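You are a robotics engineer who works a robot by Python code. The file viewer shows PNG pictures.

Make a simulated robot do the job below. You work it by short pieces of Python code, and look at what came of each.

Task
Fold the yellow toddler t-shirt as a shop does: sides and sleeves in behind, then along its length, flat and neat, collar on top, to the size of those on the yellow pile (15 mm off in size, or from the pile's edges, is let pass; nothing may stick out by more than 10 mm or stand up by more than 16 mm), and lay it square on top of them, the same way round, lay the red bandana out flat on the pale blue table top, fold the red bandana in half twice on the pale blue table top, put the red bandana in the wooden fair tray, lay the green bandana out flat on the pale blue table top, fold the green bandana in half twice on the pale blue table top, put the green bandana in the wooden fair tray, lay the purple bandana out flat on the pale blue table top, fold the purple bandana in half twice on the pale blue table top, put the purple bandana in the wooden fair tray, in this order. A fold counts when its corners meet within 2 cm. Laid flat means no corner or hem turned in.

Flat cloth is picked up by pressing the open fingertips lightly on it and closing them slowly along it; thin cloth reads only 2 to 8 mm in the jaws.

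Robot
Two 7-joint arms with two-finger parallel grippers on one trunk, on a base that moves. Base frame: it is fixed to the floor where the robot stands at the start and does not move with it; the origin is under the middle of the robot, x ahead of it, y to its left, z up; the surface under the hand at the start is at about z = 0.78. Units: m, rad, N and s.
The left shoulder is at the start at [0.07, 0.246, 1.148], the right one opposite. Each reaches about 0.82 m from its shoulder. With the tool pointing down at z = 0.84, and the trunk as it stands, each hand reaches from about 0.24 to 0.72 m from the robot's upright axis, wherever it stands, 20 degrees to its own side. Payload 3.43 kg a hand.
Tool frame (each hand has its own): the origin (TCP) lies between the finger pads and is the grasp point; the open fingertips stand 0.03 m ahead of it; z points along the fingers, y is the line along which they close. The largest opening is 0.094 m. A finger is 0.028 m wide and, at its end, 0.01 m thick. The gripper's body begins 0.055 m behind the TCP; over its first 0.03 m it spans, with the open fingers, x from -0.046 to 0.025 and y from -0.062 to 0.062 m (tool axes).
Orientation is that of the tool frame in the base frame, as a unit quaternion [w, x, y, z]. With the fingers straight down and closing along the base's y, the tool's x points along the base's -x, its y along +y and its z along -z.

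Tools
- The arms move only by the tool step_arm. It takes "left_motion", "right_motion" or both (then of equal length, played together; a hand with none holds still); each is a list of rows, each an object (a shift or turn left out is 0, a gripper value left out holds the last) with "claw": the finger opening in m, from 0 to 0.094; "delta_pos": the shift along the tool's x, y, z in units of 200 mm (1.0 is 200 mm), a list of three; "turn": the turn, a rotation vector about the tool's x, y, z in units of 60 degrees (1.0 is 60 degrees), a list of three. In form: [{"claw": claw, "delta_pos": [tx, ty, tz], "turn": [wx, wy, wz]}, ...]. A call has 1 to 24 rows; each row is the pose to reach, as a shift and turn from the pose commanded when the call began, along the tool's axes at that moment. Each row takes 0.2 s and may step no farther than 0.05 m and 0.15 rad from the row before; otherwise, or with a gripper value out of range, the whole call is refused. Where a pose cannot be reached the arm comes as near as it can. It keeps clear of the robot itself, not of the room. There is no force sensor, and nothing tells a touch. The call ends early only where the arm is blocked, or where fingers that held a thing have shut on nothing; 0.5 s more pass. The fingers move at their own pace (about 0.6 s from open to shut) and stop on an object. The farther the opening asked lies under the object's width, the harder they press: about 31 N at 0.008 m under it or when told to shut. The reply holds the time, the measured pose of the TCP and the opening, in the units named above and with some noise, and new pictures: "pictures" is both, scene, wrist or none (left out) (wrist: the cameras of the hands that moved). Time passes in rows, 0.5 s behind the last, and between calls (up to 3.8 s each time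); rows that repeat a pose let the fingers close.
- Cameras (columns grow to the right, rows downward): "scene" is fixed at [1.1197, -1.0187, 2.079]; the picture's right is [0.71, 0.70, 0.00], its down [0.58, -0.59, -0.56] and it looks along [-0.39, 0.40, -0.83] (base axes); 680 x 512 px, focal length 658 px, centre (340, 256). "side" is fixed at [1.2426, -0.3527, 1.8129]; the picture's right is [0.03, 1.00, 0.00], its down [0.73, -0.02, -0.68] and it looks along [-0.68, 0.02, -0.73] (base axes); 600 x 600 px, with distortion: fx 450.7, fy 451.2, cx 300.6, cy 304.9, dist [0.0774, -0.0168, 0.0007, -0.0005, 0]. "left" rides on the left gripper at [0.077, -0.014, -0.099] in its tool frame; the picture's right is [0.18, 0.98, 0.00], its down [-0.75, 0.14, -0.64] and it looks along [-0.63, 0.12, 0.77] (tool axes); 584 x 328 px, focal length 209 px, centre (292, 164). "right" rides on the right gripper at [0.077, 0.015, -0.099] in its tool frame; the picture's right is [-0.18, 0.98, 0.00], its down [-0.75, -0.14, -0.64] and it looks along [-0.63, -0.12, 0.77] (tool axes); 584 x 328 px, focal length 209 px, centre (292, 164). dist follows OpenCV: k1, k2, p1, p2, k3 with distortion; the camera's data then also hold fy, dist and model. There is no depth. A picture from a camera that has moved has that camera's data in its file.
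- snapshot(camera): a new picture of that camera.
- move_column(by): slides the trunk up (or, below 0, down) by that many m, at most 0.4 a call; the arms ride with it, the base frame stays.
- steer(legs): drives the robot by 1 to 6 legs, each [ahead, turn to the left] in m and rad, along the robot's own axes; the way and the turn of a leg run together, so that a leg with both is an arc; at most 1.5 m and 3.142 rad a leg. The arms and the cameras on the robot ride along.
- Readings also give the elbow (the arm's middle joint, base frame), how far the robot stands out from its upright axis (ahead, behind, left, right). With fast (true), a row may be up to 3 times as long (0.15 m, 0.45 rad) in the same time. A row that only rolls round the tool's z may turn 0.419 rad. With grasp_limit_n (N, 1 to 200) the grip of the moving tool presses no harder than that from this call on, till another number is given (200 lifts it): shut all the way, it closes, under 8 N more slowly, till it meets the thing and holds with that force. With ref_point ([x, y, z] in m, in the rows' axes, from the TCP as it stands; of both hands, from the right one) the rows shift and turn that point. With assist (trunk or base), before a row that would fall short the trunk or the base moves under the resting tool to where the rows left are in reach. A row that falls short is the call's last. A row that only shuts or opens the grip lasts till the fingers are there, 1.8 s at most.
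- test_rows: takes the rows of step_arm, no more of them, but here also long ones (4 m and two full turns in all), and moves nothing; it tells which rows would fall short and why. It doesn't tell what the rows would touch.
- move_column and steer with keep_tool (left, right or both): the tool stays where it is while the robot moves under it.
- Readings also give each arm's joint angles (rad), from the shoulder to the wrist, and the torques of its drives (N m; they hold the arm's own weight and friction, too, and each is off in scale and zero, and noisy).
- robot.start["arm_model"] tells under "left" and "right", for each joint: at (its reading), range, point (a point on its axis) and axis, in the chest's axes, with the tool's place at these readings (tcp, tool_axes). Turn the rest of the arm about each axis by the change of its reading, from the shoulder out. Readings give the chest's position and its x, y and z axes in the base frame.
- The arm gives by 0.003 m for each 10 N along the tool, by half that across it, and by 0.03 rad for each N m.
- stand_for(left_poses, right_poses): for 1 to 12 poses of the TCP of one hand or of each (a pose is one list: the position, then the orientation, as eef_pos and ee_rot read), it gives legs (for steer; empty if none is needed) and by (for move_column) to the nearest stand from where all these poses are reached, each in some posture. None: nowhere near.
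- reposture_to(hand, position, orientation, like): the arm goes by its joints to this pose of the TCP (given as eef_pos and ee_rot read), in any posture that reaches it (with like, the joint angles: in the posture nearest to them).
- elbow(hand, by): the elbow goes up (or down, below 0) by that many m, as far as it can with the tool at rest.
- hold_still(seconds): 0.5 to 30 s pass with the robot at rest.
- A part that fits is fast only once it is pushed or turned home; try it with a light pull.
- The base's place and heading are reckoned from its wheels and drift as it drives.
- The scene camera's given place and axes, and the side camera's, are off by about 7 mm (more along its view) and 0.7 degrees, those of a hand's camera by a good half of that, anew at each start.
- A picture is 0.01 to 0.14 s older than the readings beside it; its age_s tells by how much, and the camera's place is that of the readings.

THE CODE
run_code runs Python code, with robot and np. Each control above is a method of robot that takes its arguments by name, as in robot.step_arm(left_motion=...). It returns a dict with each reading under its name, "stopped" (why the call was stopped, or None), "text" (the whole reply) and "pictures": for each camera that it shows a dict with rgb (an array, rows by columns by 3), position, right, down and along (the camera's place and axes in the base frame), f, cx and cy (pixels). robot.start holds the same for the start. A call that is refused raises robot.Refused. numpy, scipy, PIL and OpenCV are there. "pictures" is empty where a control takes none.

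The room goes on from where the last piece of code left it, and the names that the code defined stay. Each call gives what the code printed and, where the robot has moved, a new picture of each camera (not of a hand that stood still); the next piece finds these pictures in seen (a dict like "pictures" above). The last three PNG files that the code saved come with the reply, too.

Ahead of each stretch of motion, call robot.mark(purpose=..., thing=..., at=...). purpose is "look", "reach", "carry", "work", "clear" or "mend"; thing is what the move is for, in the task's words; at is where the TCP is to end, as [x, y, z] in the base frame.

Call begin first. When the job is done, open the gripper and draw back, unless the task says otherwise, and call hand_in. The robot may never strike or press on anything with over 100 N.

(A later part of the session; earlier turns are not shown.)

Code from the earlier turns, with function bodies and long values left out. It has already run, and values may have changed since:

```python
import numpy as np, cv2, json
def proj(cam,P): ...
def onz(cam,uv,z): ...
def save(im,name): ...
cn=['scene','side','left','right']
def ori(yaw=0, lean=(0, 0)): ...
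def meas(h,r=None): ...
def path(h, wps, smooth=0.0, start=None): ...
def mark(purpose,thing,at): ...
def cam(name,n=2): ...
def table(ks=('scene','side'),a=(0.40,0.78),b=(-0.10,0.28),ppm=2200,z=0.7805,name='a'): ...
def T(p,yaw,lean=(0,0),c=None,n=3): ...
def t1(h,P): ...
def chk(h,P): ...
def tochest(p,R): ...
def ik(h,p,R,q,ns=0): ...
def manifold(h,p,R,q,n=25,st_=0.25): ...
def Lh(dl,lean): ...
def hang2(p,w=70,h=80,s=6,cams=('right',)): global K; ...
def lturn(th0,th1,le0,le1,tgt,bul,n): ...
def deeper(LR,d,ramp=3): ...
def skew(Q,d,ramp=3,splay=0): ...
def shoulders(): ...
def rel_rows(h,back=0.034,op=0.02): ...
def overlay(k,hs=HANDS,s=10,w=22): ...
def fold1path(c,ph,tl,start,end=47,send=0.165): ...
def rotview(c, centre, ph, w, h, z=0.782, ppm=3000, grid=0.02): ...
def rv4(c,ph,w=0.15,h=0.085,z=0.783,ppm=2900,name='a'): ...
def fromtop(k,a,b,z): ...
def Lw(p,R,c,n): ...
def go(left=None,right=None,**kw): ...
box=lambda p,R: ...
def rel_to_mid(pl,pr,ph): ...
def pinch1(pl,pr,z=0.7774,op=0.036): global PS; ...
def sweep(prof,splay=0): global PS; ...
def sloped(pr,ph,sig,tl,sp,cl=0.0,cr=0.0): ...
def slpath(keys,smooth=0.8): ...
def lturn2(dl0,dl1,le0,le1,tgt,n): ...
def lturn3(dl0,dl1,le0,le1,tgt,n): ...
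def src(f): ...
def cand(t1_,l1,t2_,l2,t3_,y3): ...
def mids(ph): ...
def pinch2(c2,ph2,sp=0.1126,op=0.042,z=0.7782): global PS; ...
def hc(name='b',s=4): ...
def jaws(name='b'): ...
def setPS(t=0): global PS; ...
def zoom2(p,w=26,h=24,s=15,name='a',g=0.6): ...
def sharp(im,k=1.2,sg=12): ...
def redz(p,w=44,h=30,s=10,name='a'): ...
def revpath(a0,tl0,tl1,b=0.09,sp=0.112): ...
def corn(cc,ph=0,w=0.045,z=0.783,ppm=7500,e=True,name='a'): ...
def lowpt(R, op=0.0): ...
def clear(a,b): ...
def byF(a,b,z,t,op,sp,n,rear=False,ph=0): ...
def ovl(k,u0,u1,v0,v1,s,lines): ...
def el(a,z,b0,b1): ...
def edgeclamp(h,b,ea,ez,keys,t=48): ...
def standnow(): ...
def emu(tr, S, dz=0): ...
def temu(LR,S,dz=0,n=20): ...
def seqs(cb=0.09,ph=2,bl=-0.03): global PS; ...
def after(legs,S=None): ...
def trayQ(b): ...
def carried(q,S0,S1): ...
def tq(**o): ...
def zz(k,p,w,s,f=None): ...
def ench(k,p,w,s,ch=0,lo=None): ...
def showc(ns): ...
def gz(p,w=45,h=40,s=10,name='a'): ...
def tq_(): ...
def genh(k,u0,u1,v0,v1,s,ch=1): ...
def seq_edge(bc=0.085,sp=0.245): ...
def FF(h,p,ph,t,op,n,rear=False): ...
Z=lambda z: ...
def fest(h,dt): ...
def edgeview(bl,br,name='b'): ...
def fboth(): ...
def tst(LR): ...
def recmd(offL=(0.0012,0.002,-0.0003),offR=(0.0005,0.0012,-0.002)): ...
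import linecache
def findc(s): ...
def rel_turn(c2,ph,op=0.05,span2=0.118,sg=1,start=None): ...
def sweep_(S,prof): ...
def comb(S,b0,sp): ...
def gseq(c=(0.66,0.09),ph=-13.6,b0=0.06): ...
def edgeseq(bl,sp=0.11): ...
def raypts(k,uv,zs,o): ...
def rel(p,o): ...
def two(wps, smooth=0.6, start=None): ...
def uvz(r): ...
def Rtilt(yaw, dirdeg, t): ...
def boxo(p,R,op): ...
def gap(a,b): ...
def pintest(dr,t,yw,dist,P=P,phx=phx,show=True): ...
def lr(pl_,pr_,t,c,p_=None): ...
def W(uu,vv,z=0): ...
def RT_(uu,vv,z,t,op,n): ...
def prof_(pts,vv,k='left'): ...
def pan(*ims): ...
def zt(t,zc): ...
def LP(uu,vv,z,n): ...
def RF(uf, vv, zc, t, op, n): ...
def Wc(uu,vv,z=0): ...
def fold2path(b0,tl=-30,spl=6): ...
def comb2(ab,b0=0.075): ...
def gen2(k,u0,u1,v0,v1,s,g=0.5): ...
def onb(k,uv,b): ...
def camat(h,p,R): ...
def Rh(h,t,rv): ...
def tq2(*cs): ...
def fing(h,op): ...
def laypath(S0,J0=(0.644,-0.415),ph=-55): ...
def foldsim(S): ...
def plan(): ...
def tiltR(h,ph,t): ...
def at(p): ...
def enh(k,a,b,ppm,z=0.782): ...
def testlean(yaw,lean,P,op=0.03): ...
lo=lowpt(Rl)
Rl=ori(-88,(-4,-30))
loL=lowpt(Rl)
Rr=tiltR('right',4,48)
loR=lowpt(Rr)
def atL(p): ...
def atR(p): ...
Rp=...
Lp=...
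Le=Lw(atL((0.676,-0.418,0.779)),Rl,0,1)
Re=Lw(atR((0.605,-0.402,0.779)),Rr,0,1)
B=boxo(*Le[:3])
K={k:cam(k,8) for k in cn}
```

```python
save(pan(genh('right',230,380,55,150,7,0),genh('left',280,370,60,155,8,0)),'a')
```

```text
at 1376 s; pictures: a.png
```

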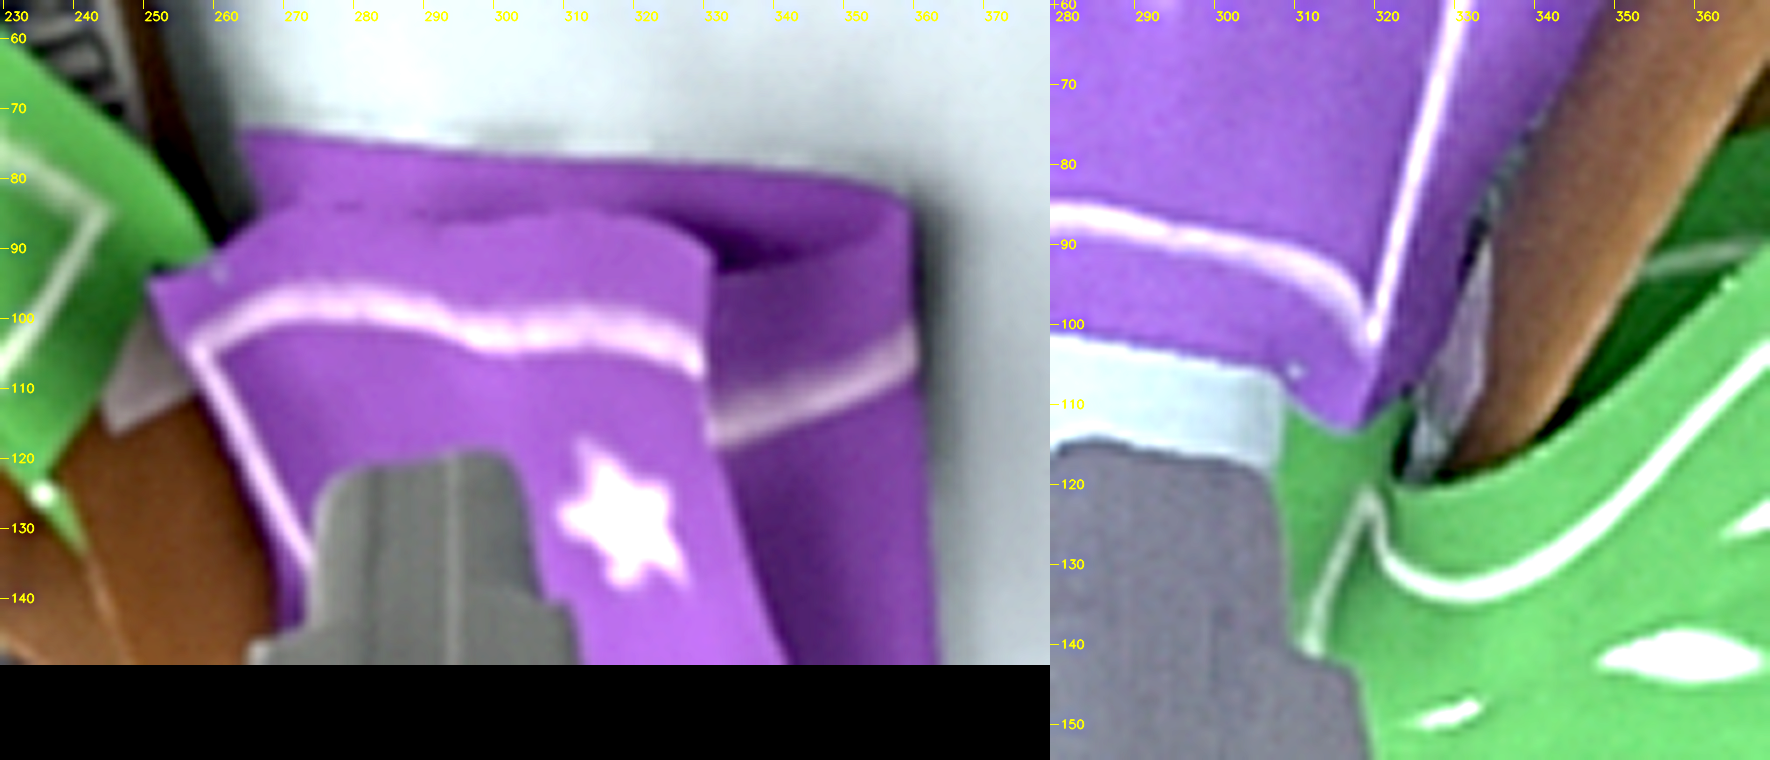

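```python
print('Pa',tq(right=(251.2,95.3),left=(318,113.5)),'J',tq(right=(261.3,93.8),left=(310.7,106.3)),'wc',tq(right=(258,104.5),left=(320.3,102.5)))
for uv in [(264.3,73.5),(280,75),(300,77),(340,79.5),(356,82)]: print(onz(K['right'],np.array(uv,float),0.7805).round(4))
for uv in [(273,84),(292,86),(310,84.5),(331,91)]: print('top',[onz(K['right'],np.array(uv,float),z).round(4) for z in(0.783,0.788,0.796)])
print([onz(K['left'],np.array(uv,float),z).round(4) for uv in[(281,102),(300,104.5)] for z in(0.783,0.788)])
```

```text
Pa (array([ 0.696 , -0.4063,  0.7981]), [2.4, 2.4]) J (array([ 0.6881, -0.4071,  0.791 ]), [2.5, 2.5]) wc (array([ 0.6941, -0.3952,  0.7943]), [2.5, 2.5])
[ 0.6871 -0.4228  0.7805]
[ 0.6622 -0.4257  0.7805]
[ 0.6361 -0.4286  0.7805]
[ 0.5965 -0.434   0.7805]
[ 0.584  -0.4348  0.7805]
top [array([ 0.6721, -0.4165,  0.783 ]), array([ 0.6647, -0.4198,  0.788 ]), array([ 0.6529, -0.4251,  0.796 ])]
top [array([ 0.6445, -0.4204,  0.783 ]), array([ 0.6384, -0.4235,  0.788 ]), array([ 0.6286, -0.4285,  0.796 ])]
top [array([ 0.6227, -0.4262,  0.783 ]), array([ 0.6176, -0.429 ,  0.788 ]), array([ 0.6093, -0.4336,  0.796 ])]
top [array([ 0.6021, -0.4258,  0.783 ]), array([ 0.5979, -0.4286,  0.788 ]), array([ 0.5912, -0.4333,  0.796 ])]
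[array([ 0.6612, -0.4238,  0.783 ]), array([ 0.6611, -0.4179,  0.788 ]), array([ 0.6807, -0.4206,  0.783 ]), array([ 0.68  , -0.4148,  0.788 ])]
at 1376 s; pictures: none, as the robot has not moved
```

```python
Rl=ori(-84,(-1,-28));loL=np.array([0,0.011,-0.0058]);print(lowpt(Rl))
Lp=path('left',[Lw(atL((0.668,-0.428,0.825)),Rl,0,4),Lw(atL((0.670,-0.4265,0.788)),Rl,0,4)],0.6)
Rp=path('right',[(None,None,None,4),Lw(atR((0.607,-0.405,0.80)),Rr,0,4)],0.6)
print([gap(a,b) for a,b in zip(Lp,Rp)])
go(Lp,Rp)
K={k:cam(k,6) for k in cn}
save(pan(genh('right',210,370,45,150,7,0),genh('left',230,360,60,165,7,0)),'a')
```

```text
[ 0.00581248  0.01168935 -0.00592816]
[0.025, 0.024, 0.022, 0.021, 0.021, 0.021, 0.021, 0.02]
left at [ 0.6725 -0.4223  0.822 ] off mm [2.  1.2 1.7] rot [ 0.002 -0.006  0.007] grip 0.0 q [ 1.3  -0.12  1.54  0.69 -1.34 -1.05  0.14]
right at [ 0.5922 -0.4054  0.826 ] off mm [ 0.5  0.7 -0.3] rot [-0.001  0.     0.   ] grip 0.0 q [ 0.89  0.97  1.82  1.9  -2.25 -0.71 -0.84]
at 1378 s; pictures: scene, right, left, side
```

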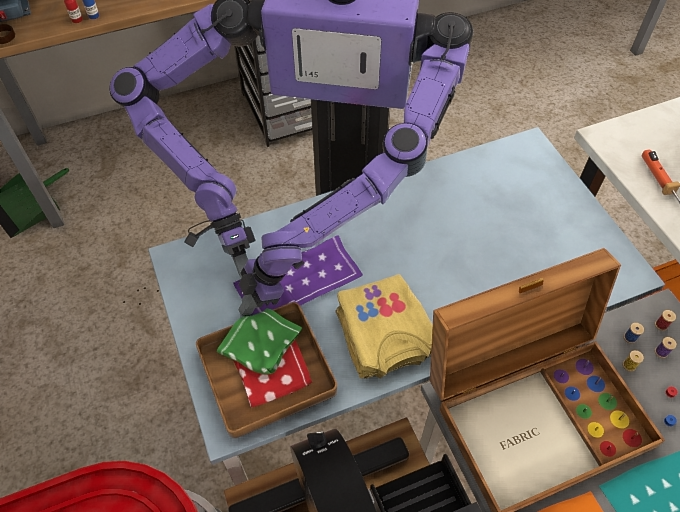

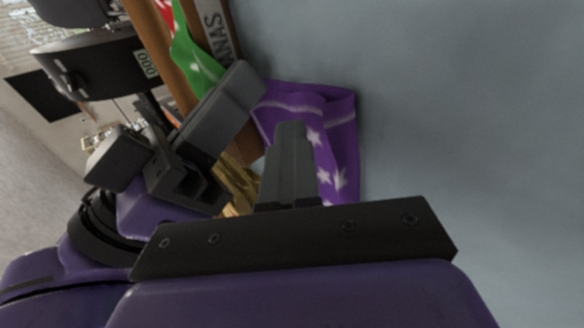

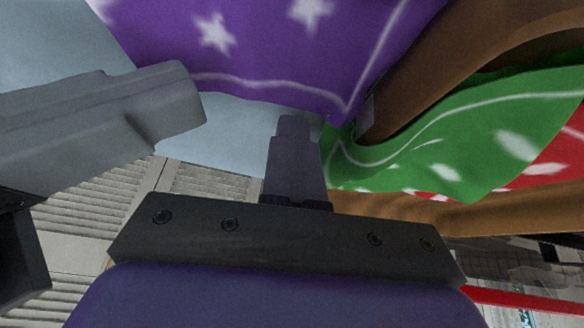

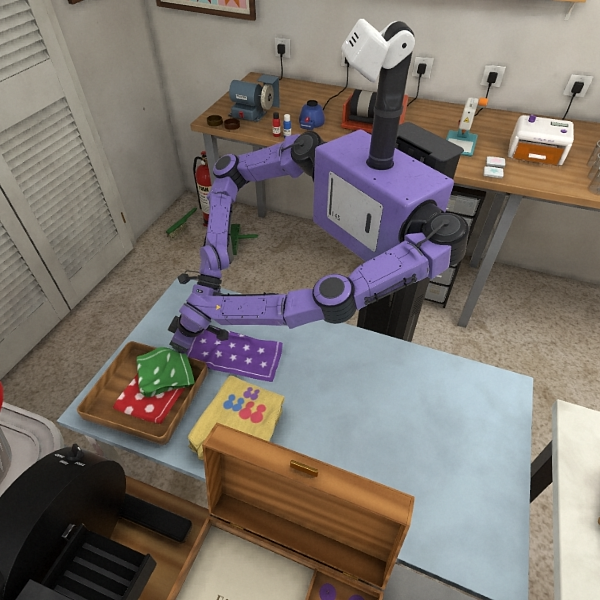

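```python
def over(k,pts,u0,u1,v0,v1,s,ch=0):
    im=np.ascontiguousarray(gen2(k,u0,u1,v0,v1,s,0.6))
    for p,col in pts:
        q=proj(K[k],np.array(p));cv2.circle(im,(int((q[0]-u0)*s),int((q[1]-v0)*s)),3,col,-1)
    return im
pl_,Rl_=meas('left')
pts=[(pl_+Rl_@np.array([sx*0.011,sy*0.009,0.03]),(255,0,0)) for sx in(-1,1) for sy in(-1,1)]
pts+=[((a,b,0.7805),(255,255,0)) for a,b in[(0.687,-0.4228),(0.662,-0.4257),(0.636,-0.4286)]]
print(np.round([p for p,c in pts[:4]],4))
save(pan(over('right',pts,220,320,45,125,9),over('left',pts,240,345,75,150,9)),'b')
```

```text
[[ 0.6645 -0.4468  0.8011]
 [ 0.6824 -0.4451  0.8   ]
 [ 0.6621 -0.4275  0.7909]
 [ 0.68   -0.4258  0.7898]]
at 1378 s; pictures: b.png
```

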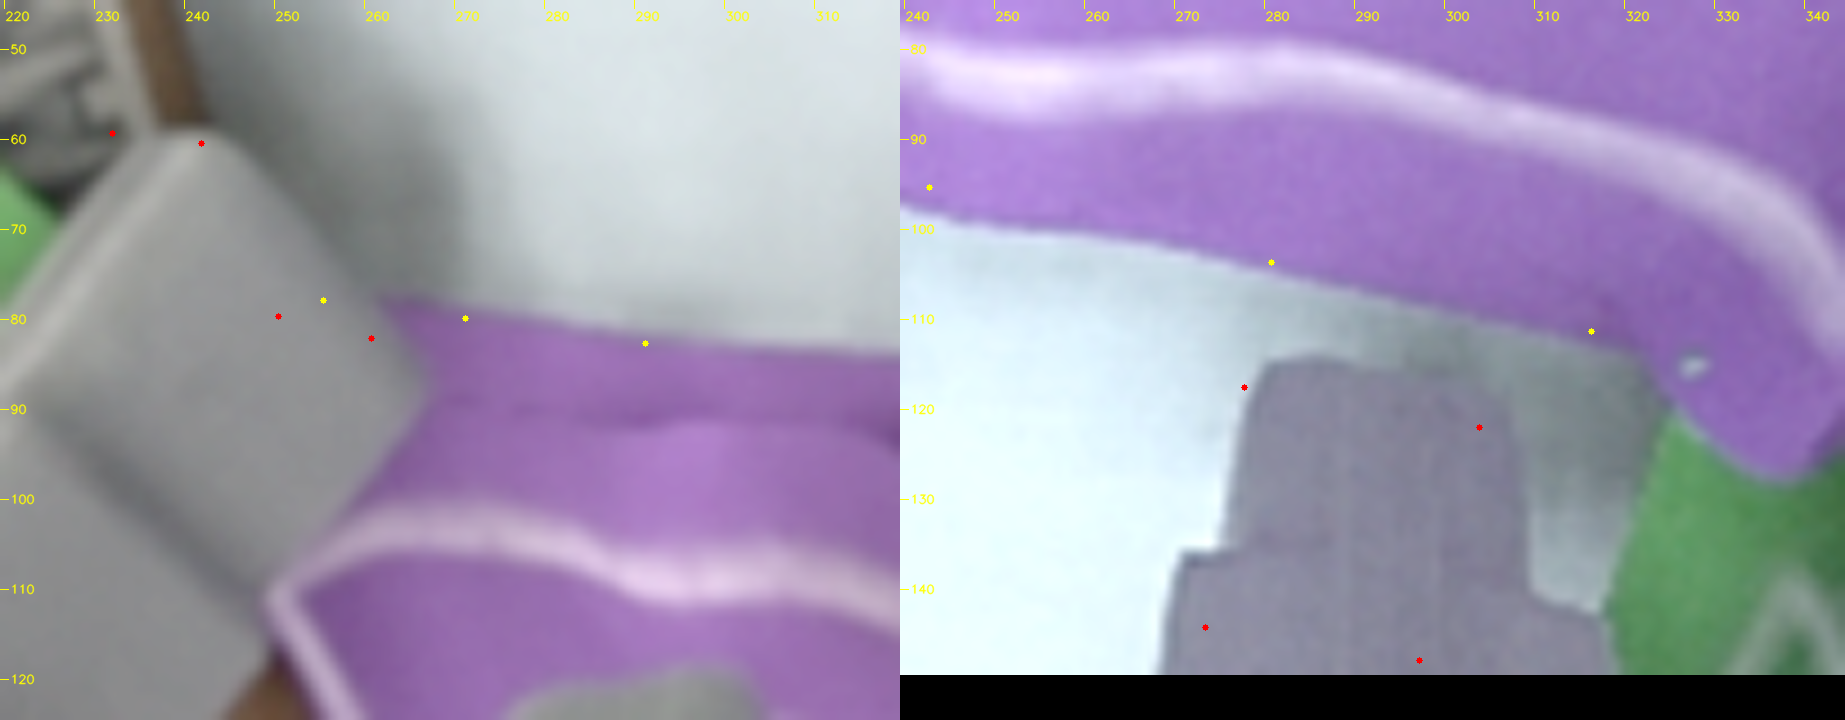

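```python
Lp=path('left',[Lw(atL((0.670,-0.4232,0.783)),Rl,0,1),Lw(atL((0.670,-0.4228,0.777)),Rl,0,2),(None,None,None,2)],0)
Rp=path('right',[Lw(atR((0.611,-0.405,0.788)),Rr,0,2),Lw(atR((0.611,-0.405,0.7795)),Rr,0,3)],0)
print([gap(a,b) for a,b in zip(Lp,Rp)])
go(Lp,Rp)
K={k:cam(k,6) for k in cn}
save(pan(gen2('right',190,370,45,160,6,0.6),gen2('left',140,360,30,165,4,0.6)),'b')
```

```text
[0.018, 0.016, 0.016, 0.016, 0.016]
left at [ 0.6722 -0.4186  0.814 ] off mm [1.6 1.1 4.7] rot [-0.001 -0.007  0.011] grip 0.0 q [ 1.29 -0.11  1.53  0.7  -1.35 -1.02  0.14]
right at [ 0.5957 -0.4053  0.8066] off mm [0.1 0.7 0.8] rot [-0.002 -0.001 -0.   ] grip 0.0 q [ 0.84  0.94  1.83  1.85 -2.29 -0.68 -0.86]
at 1380 s; pictures: scene, right, left, side, b.png
```

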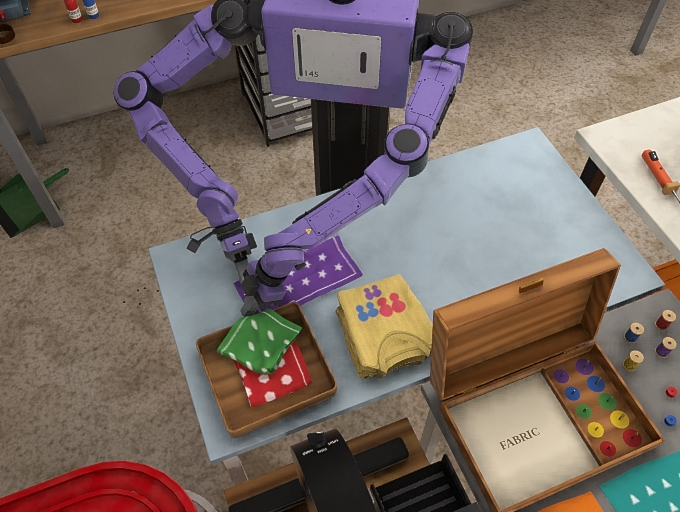

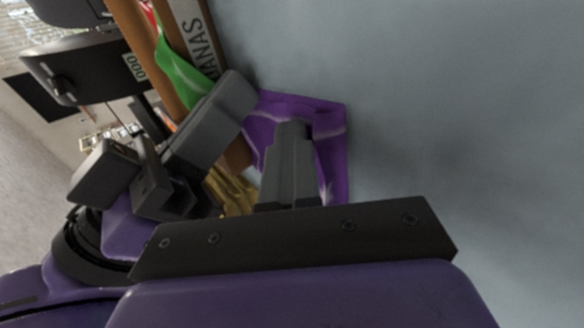

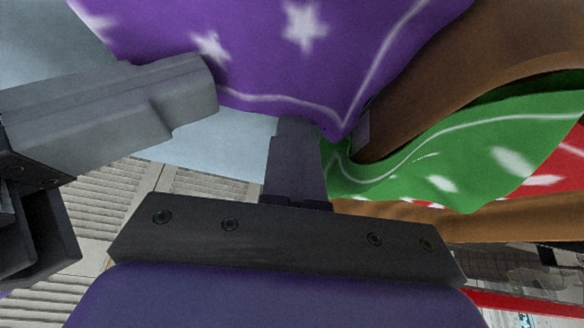

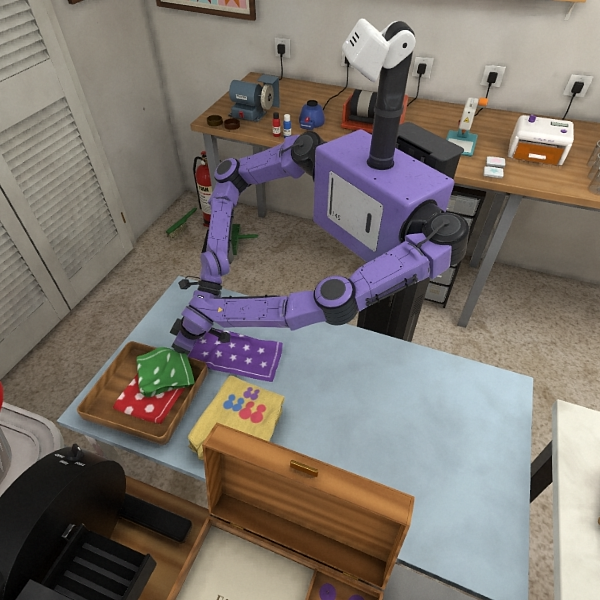

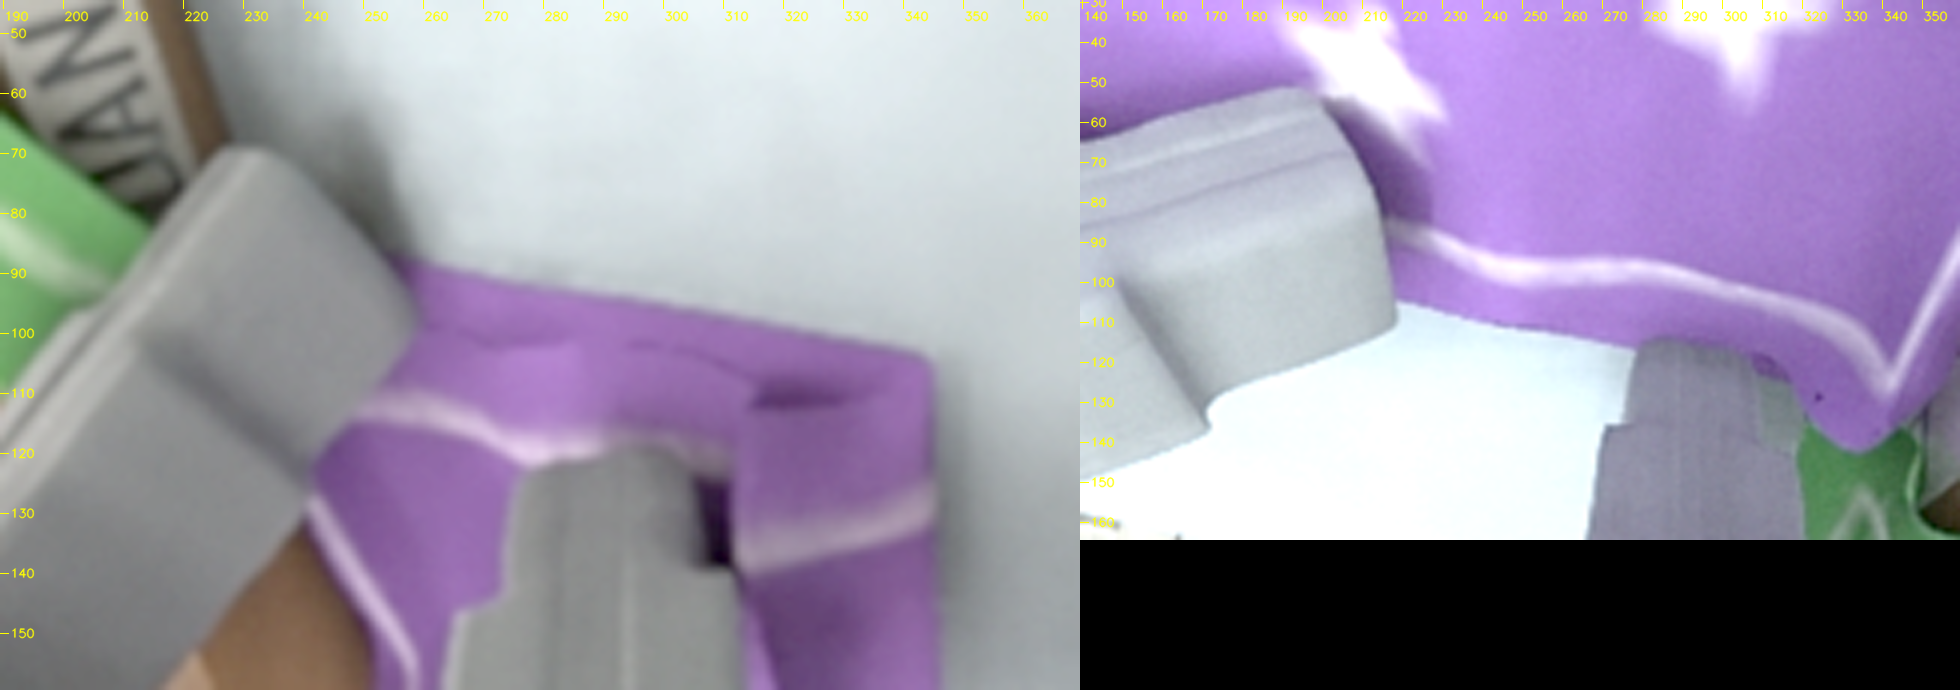

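```python
K0=K
Rp=path('right',[Lw(atR((0.598,-0.407,0.7795)),Rr,0,6)],0)
go(None,Rp)
K={k:cam(k,6) for k in cn}
save(pan(gen2('right',190,370,45,160,6,0.6),gen2('left',140,360,30,165,4,0.6)),'b')
table(ks=('scene','side'),a=(0.52,0.74),b=(-0.46,-0.12),ppm=2600,name='c')
```

```text
right at [ 0.5829 -0.407   0.8066] off mm [0.2 1.1 0.8] rot [-0.002 -0.001 -0.   ] grip 0.0 q [ 0.83  0.98  1.83  1.88 -2.31 -0.66 -0.85]
at 1381 s; pictures: scene, right, side, b.png, c.png
```

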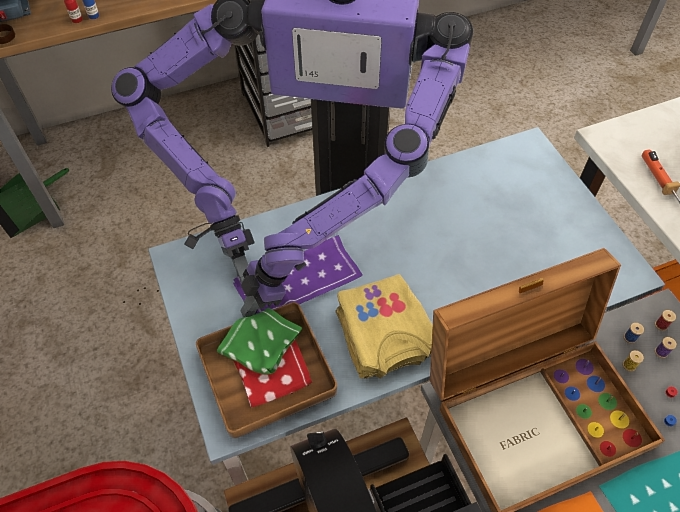

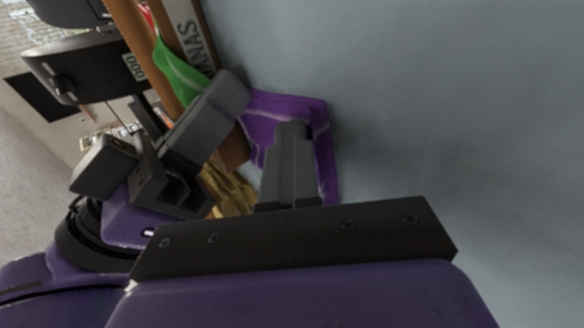

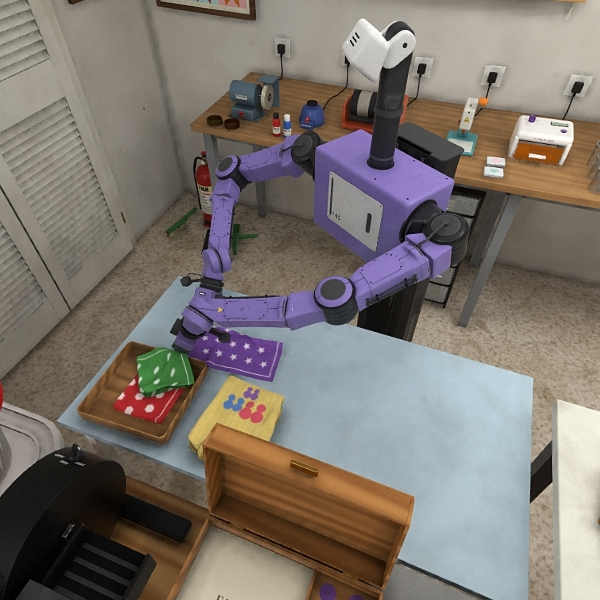

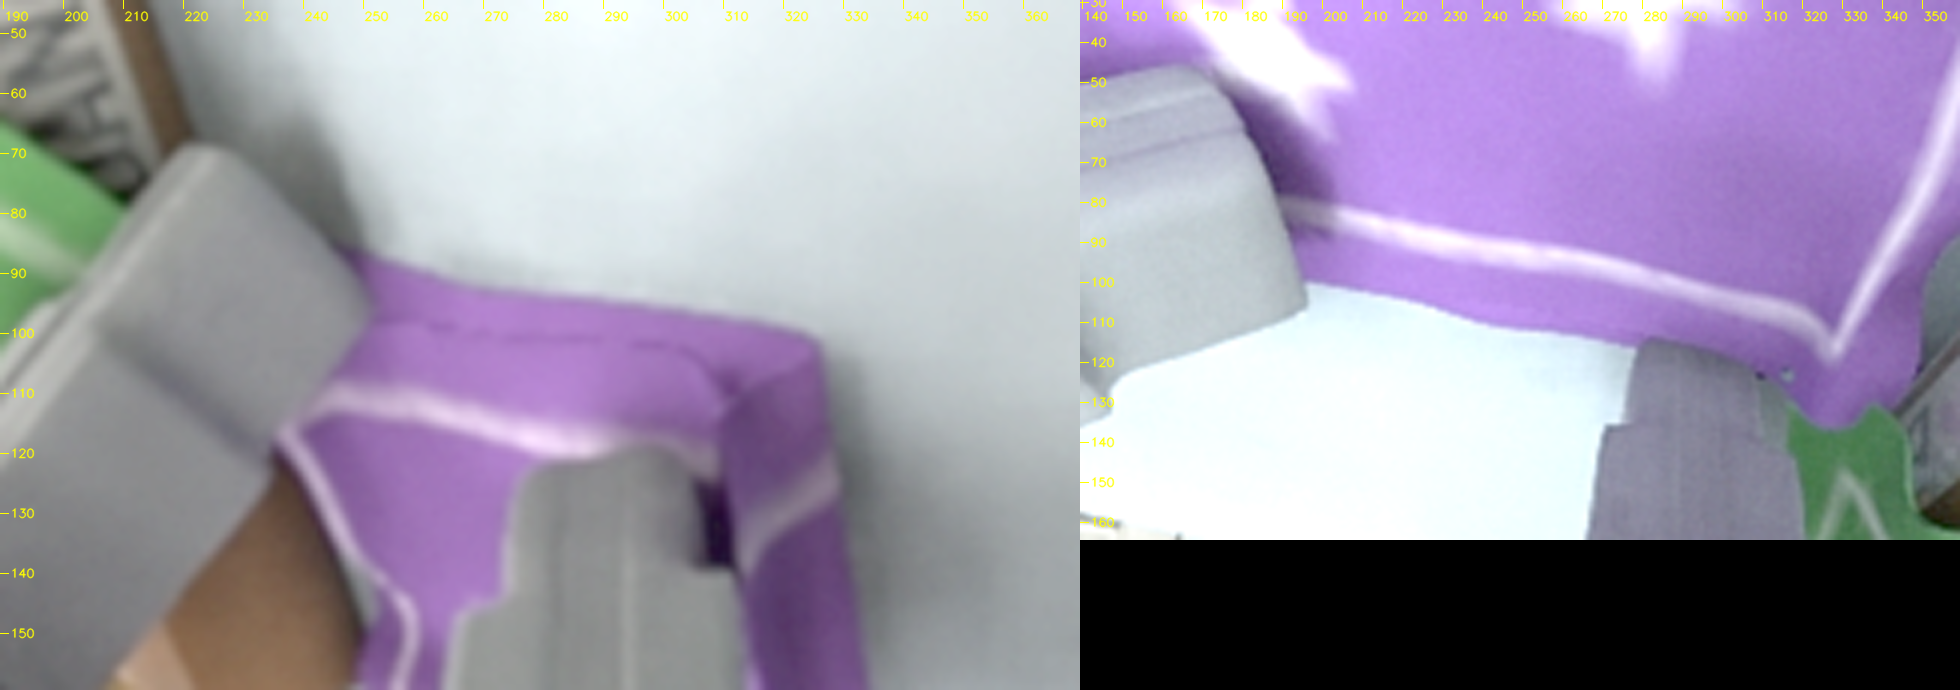

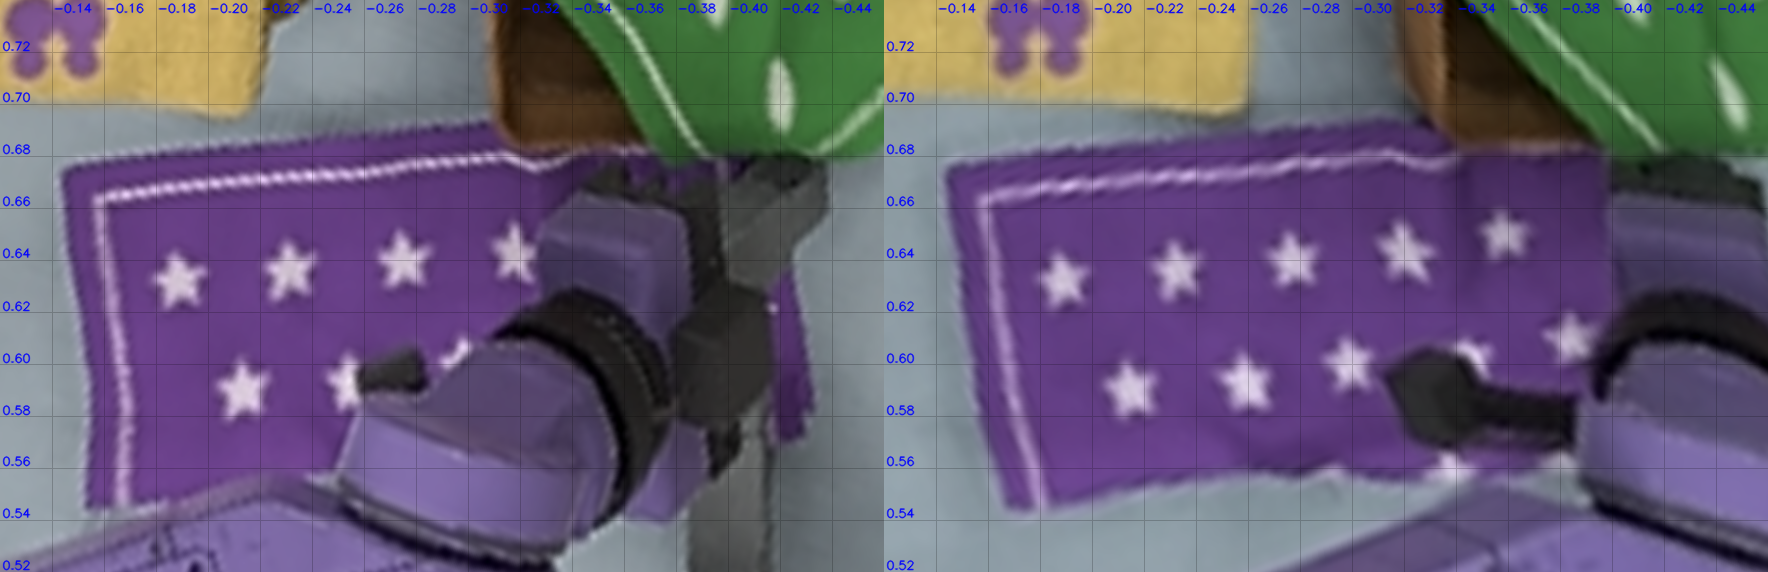

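```python
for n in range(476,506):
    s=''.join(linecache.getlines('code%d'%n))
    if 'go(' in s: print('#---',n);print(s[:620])
```

```text
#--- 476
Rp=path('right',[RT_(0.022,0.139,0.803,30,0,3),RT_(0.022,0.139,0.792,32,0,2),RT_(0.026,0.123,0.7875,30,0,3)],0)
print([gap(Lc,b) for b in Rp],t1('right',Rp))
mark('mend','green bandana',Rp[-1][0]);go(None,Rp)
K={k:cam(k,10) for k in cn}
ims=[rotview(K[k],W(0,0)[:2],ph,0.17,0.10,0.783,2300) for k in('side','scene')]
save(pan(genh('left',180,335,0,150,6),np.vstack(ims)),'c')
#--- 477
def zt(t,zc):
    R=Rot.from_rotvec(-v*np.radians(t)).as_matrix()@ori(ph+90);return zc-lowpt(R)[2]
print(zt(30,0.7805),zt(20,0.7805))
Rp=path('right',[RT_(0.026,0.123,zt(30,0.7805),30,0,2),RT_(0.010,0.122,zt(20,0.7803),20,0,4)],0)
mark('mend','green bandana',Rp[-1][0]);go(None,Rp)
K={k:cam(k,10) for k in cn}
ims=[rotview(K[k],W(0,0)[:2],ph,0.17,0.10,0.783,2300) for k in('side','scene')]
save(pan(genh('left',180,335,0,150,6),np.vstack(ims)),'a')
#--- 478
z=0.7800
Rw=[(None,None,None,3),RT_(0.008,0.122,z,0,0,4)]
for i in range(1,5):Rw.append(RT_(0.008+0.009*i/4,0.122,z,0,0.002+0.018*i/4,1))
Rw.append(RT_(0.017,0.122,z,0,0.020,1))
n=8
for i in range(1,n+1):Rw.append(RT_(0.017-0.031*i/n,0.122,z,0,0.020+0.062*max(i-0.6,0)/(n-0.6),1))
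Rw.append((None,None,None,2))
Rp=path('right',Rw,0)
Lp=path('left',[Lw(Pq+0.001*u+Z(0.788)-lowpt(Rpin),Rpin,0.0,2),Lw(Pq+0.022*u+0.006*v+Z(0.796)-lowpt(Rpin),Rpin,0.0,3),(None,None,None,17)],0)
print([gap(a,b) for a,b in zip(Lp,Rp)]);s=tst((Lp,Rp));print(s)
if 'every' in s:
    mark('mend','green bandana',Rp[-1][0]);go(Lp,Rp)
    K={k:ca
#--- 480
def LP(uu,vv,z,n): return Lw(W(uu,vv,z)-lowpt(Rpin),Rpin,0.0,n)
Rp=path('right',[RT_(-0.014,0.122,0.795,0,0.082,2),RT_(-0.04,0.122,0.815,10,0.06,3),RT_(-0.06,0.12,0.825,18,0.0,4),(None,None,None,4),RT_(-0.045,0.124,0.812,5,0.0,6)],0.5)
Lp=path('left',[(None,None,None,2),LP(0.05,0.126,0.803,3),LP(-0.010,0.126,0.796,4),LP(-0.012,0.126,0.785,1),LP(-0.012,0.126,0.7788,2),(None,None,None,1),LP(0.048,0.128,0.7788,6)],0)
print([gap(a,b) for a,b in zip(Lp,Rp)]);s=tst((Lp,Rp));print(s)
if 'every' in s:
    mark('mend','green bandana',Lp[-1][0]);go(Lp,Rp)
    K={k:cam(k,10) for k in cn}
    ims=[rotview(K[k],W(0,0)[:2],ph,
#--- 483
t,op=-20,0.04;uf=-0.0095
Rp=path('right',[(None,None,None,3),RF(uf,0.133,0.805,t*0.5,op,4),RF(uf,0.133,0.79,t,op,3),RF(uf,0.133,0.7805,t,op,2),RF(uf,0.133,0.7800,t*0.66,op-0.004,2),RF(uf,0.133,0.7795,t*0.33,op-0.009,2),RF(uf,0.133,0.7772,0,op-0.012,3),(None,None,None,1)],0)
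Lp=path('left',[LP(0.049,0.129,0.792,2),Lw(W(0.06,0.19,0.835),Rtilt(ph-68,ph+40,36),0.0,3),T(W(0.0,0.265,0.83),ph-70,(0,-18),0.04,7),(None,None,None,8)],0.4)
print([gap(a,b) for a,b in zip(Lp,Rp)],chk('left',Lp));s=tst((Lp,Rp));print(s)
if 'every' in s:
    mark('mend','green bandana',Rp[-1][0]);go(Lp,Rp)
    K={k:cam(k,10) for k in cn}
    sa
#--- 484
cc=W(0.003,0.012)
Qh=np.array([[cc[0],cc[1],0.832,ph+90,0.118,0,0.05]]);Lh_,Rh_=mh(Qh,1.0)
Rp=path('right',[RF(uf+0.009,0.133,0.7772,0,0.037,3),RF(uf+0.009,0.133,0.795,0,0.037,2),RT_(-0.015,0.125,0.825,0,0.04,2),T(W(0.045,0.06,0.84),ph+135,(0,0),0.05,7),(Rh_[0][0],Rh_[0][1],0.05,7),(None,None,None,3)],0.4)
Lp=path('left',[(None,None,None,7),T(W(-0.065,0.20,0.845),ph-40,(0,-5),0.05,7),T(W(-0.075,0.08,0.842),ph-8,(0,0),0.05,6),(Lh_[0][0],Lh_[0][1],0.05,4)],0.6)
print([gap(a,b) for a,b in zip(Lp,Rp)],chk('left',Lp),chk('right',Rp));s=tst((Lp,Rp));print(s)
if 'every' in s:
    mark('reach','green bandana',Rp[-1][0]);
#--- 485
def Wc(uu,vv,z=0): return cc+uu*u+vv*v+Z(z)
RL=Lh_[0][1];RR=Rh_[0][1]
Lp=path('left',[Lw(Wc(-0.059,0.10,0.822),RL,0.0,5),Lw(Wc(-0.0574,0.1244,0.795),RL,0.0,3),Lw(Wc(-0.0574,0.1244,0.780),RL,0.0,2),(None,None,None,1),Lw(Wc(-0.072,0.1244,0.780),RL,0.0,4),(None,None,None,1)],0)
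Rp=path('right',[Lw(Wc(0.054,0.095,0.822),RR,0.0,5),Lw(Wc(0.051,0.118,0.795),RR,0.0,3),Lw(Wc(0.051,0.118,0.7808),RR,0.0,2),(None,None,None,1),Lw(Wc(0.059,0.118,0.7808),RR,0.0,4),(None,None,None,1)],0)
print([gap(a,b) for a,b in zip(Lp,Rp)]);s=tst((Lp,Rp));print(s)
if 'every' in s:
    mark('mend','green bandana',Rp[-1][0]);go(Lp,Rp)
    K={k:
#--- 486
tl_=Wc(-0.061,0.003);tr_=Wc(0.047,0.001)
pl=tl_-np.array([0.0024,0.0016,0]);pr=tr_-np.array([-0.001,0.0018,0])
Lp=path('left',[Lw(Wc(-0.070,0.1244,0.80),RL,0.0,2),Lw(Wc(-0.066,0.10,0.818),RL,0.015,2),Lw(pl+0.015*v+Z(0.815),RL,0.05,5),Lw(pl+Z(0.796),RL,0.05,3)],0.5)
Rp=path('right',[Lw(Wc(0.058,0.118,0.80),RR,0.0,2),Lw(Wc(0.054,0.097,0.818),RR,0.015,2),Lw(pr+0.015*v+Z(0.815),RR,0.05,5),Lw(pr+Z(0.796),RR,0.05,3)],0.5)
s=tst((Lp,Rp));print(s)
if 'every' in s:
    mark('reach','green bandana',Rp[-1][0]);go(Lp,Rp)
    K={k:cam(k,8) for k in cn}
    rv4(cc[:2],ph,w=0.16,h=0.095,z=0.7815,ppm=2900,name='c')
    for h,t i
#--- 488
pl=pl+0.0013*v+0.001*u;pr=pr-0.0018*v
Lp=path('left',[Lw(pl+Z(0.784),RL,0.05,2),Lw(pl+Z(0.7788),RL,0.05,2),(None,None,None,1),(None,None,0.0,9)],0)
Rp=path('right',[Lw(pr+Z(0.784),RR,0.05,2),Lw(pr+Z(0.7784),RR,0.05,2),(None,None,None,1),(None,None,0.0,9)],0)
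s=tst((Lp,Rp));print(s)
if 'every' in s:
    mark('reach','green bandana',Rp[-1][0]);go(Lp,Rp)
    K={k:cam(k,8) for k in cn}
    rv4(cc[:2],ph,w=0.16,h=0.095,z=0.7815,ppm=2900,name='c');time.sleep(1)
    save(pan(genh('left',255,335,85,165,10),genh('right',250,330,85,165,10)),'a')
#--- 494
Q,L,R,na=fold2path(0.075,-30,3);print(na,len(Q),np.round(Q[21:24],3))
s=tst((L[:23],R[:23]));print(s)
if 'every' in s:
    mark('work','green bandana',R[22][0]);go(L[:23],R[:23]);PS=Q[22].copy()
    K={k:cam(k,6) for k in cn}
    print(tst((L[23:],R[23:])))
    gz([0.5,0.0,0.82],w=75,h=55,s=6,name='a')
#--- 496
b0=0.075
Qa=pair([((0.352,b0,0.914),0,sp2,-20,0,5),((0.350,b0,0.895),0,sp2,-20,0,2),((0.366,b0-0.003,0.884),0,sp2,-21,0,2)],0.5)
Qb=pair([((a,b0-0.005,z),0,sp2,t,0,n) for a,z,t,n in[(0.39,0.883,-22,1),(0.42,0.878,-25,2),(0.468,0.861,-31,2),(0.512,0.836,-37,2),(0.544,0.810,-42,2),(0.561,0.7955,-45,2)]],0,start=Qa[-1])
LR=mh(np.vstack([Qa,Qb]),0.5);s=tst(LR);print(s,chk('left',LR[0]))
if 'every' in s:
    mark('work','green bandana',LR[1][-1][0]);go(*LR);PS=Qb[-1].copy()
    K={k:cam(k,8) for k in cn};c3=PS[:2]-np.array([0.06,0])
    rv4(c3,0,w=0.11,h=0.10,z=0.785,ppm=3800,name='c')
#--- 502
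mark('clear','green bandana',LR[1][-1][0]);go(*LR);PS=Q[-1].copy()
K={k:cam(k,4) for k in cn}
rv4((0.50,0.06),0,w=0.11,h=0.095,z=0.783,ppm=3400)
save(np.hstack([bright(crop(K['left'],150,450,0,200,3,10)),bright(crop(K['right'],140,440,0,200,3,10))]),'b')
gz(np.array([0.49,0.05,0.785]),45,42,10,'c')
at 1381 s; pictures: none, as the robot has not moved
```

```python
Rp=path('right',[Lw(atR((0.601,-0.407,0.787)),Rr,0,1),Lw(atR((0.603,-0.407,0.808)),Rr,0,3),(None,None,None,4)],0)
Lp=path('left',[Lw(atL((0.670,-0.426,0.786)),Rl,0,1),Lw(atL((0.672,-0.432,0.82)),Rl,0,3),Lw(atL((0.675,-0.37,0.845)),Rl,0,4)],0.4)
print([gap(a,b) for a,b in zip(Lp,Rp)])
mark('clear','purple bandana',Lp[-1][0]);go(Lp,Rp)
K={k:cam(k,8) for k in cn}
save(pan(genh('right',220,380,55,160,6,0),genh('left',170,370,20,165,4,0)),'b')
table(ks=('scene','side'),a=(0.52,0.74),b=(-0.46,-0.12),ppm=2600,name='c')
```

```text
[0.026, 0.025, 0.024, 0.024, 0.025, 0.028, 0.029, 0.036]
left at [ 0.676  -0.3655  0.8787] off mm [0.5 1.4 1.4] rot [ 0.003 -0.008  0.01 ] grip 0.0 q [ 1.4   0.2   1.55  1.19 -1.38 -1.14  0.39]
right at [ 0.588  -0.4078  0.8339] off mm [ 0.3  0.2 -0.4] rot [-0.001  0.     0.   ] grip 0.0 q [ 0.89  1.    1.83  1.92 -2.23 -0.72 -0.85]
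at 1383 s; pictures: scene, right, left, side, b.png, c.png
```

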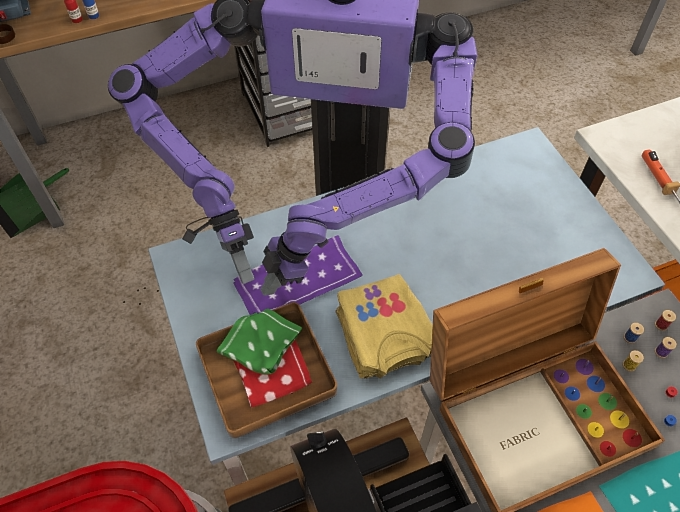

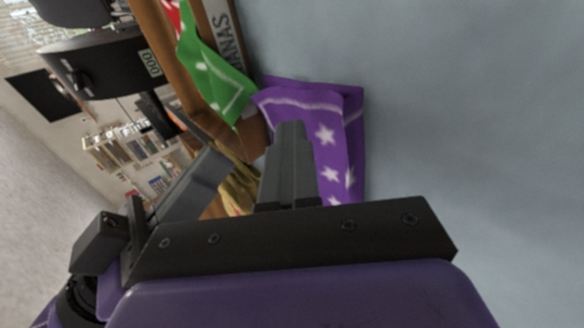

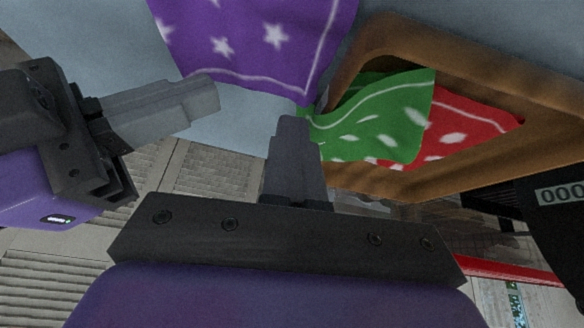

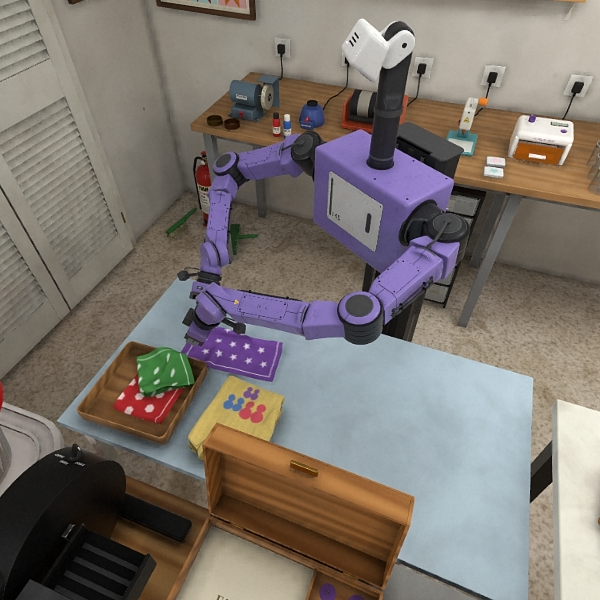

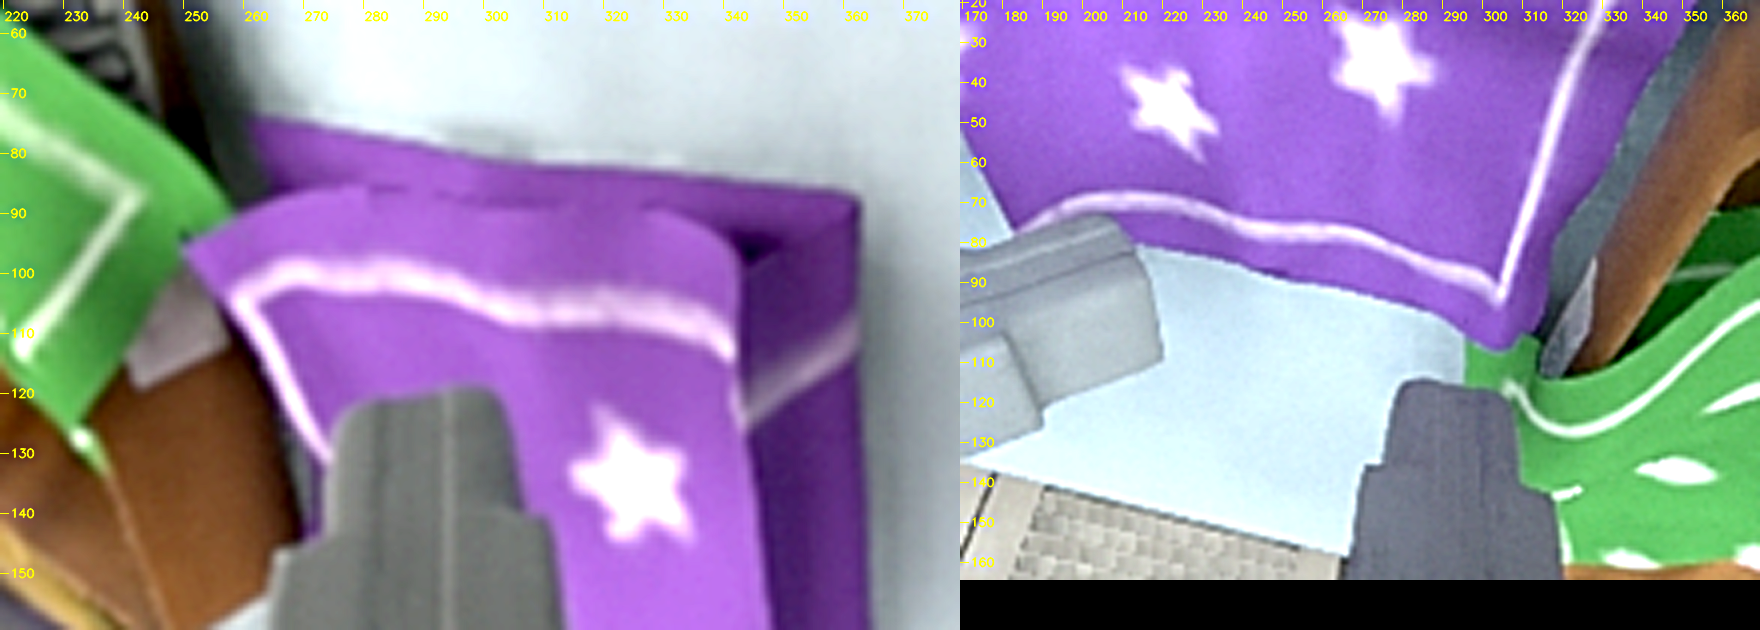

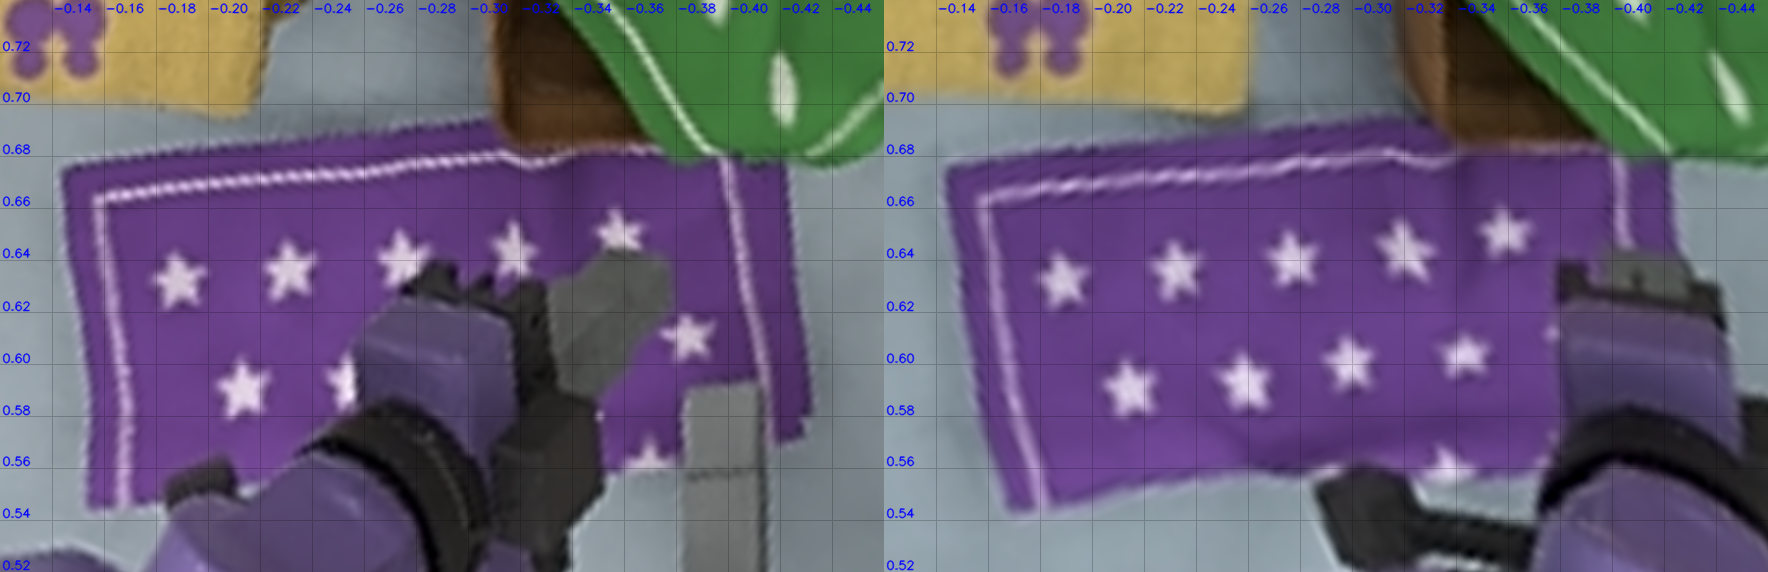

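```python
pa=tq(right=(250.8,96.3),left=(304.5,107.5));pd=onz(K['right'],np.array([261.3,74]),0.7805)
print(pa,pd.round(4),np.round((pa[0]-pd)*1e3,1),np.linalg.norm(pa[0]-pd))
for z in(0.79,0.795,0.80):
    q=onz(K['right'],np.array([250.8,96.3]),z);print(z,q.round(4),np.linalg.norm(q-pd).round(4))
print(tq(right=(259.3,104.5),left=(304.7,94.5)))
print([onz(K['right'],np.array(uv,float),0.7805).round(4) for uv in[(300,81),(330,83.5),(362,87.5)]])
```

```text
(array([ 0.6901, -0.4101,  0.7972]), [2.6, 2.6]) [ 0.6847 -0.4261  0.7805] [ 5.4 16.  16.7] 0.023739164817943907
0.79 [ 0.699  -0.4042  0.79  ] 0.0278
0.795 [ 0.6894 -0.4086  0.795 ] 0.0232
0.8 [ 0.6798 -0.413   0.8   ] 0.024
(array([ 0.6864, -0.4   ,  0.7917]), [2.0, 2.0])
[array([ 0.6311, -0.4298,  0.7805]), array([ 0.6011, -0.4339,  0.7805]), array([ 0.5765, -0.4364,  0.7805])]
at 1383 s; pictures: none, as the robot has not moved
```

```python
Rl2=ori(-86,(0,-45))
Lp=path('left',[Lw(np.array([0.655,-0.29,0.852]),ori(-85,(0,-30)),0,4),Lw(np.array([0.615,-0.20,0.835]),ori(-86,(0,-40)),0,4),Lw(np.array([0.612,-0.175,0.806]),Rl2,0,3)],0.7)
print(t1('left',Lp),boxo(*Lp[-1])[:,2].min(),chk('left',Lp))
mark('look','purple bandana (hidden lower left corner)',Lp[-1][0]);go(Lp,None)
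K={k:cam(k,12) for k in cn}
save(genh('left',160,420,0,150,7,0),'b')
table(ks=('scene','side'),a=(0.52,0.74),b=(-0.46,-0.12),ppm=2600,name='c')
```

```text
every row is in reach 0.7956313669793457 [0.026 0.044]
left at [ 0.6117 -0.1528  0.829 ] off mm [-0.3  1.   1.8] rot [ 0.002 -0.005  0.01 ] grip 0.0 q [ 1.15  1.05  1.45  2.16 -2.12 -0.62  0.57]
at 1386 s; pictures: scene, left, side, b.png, c.png
```

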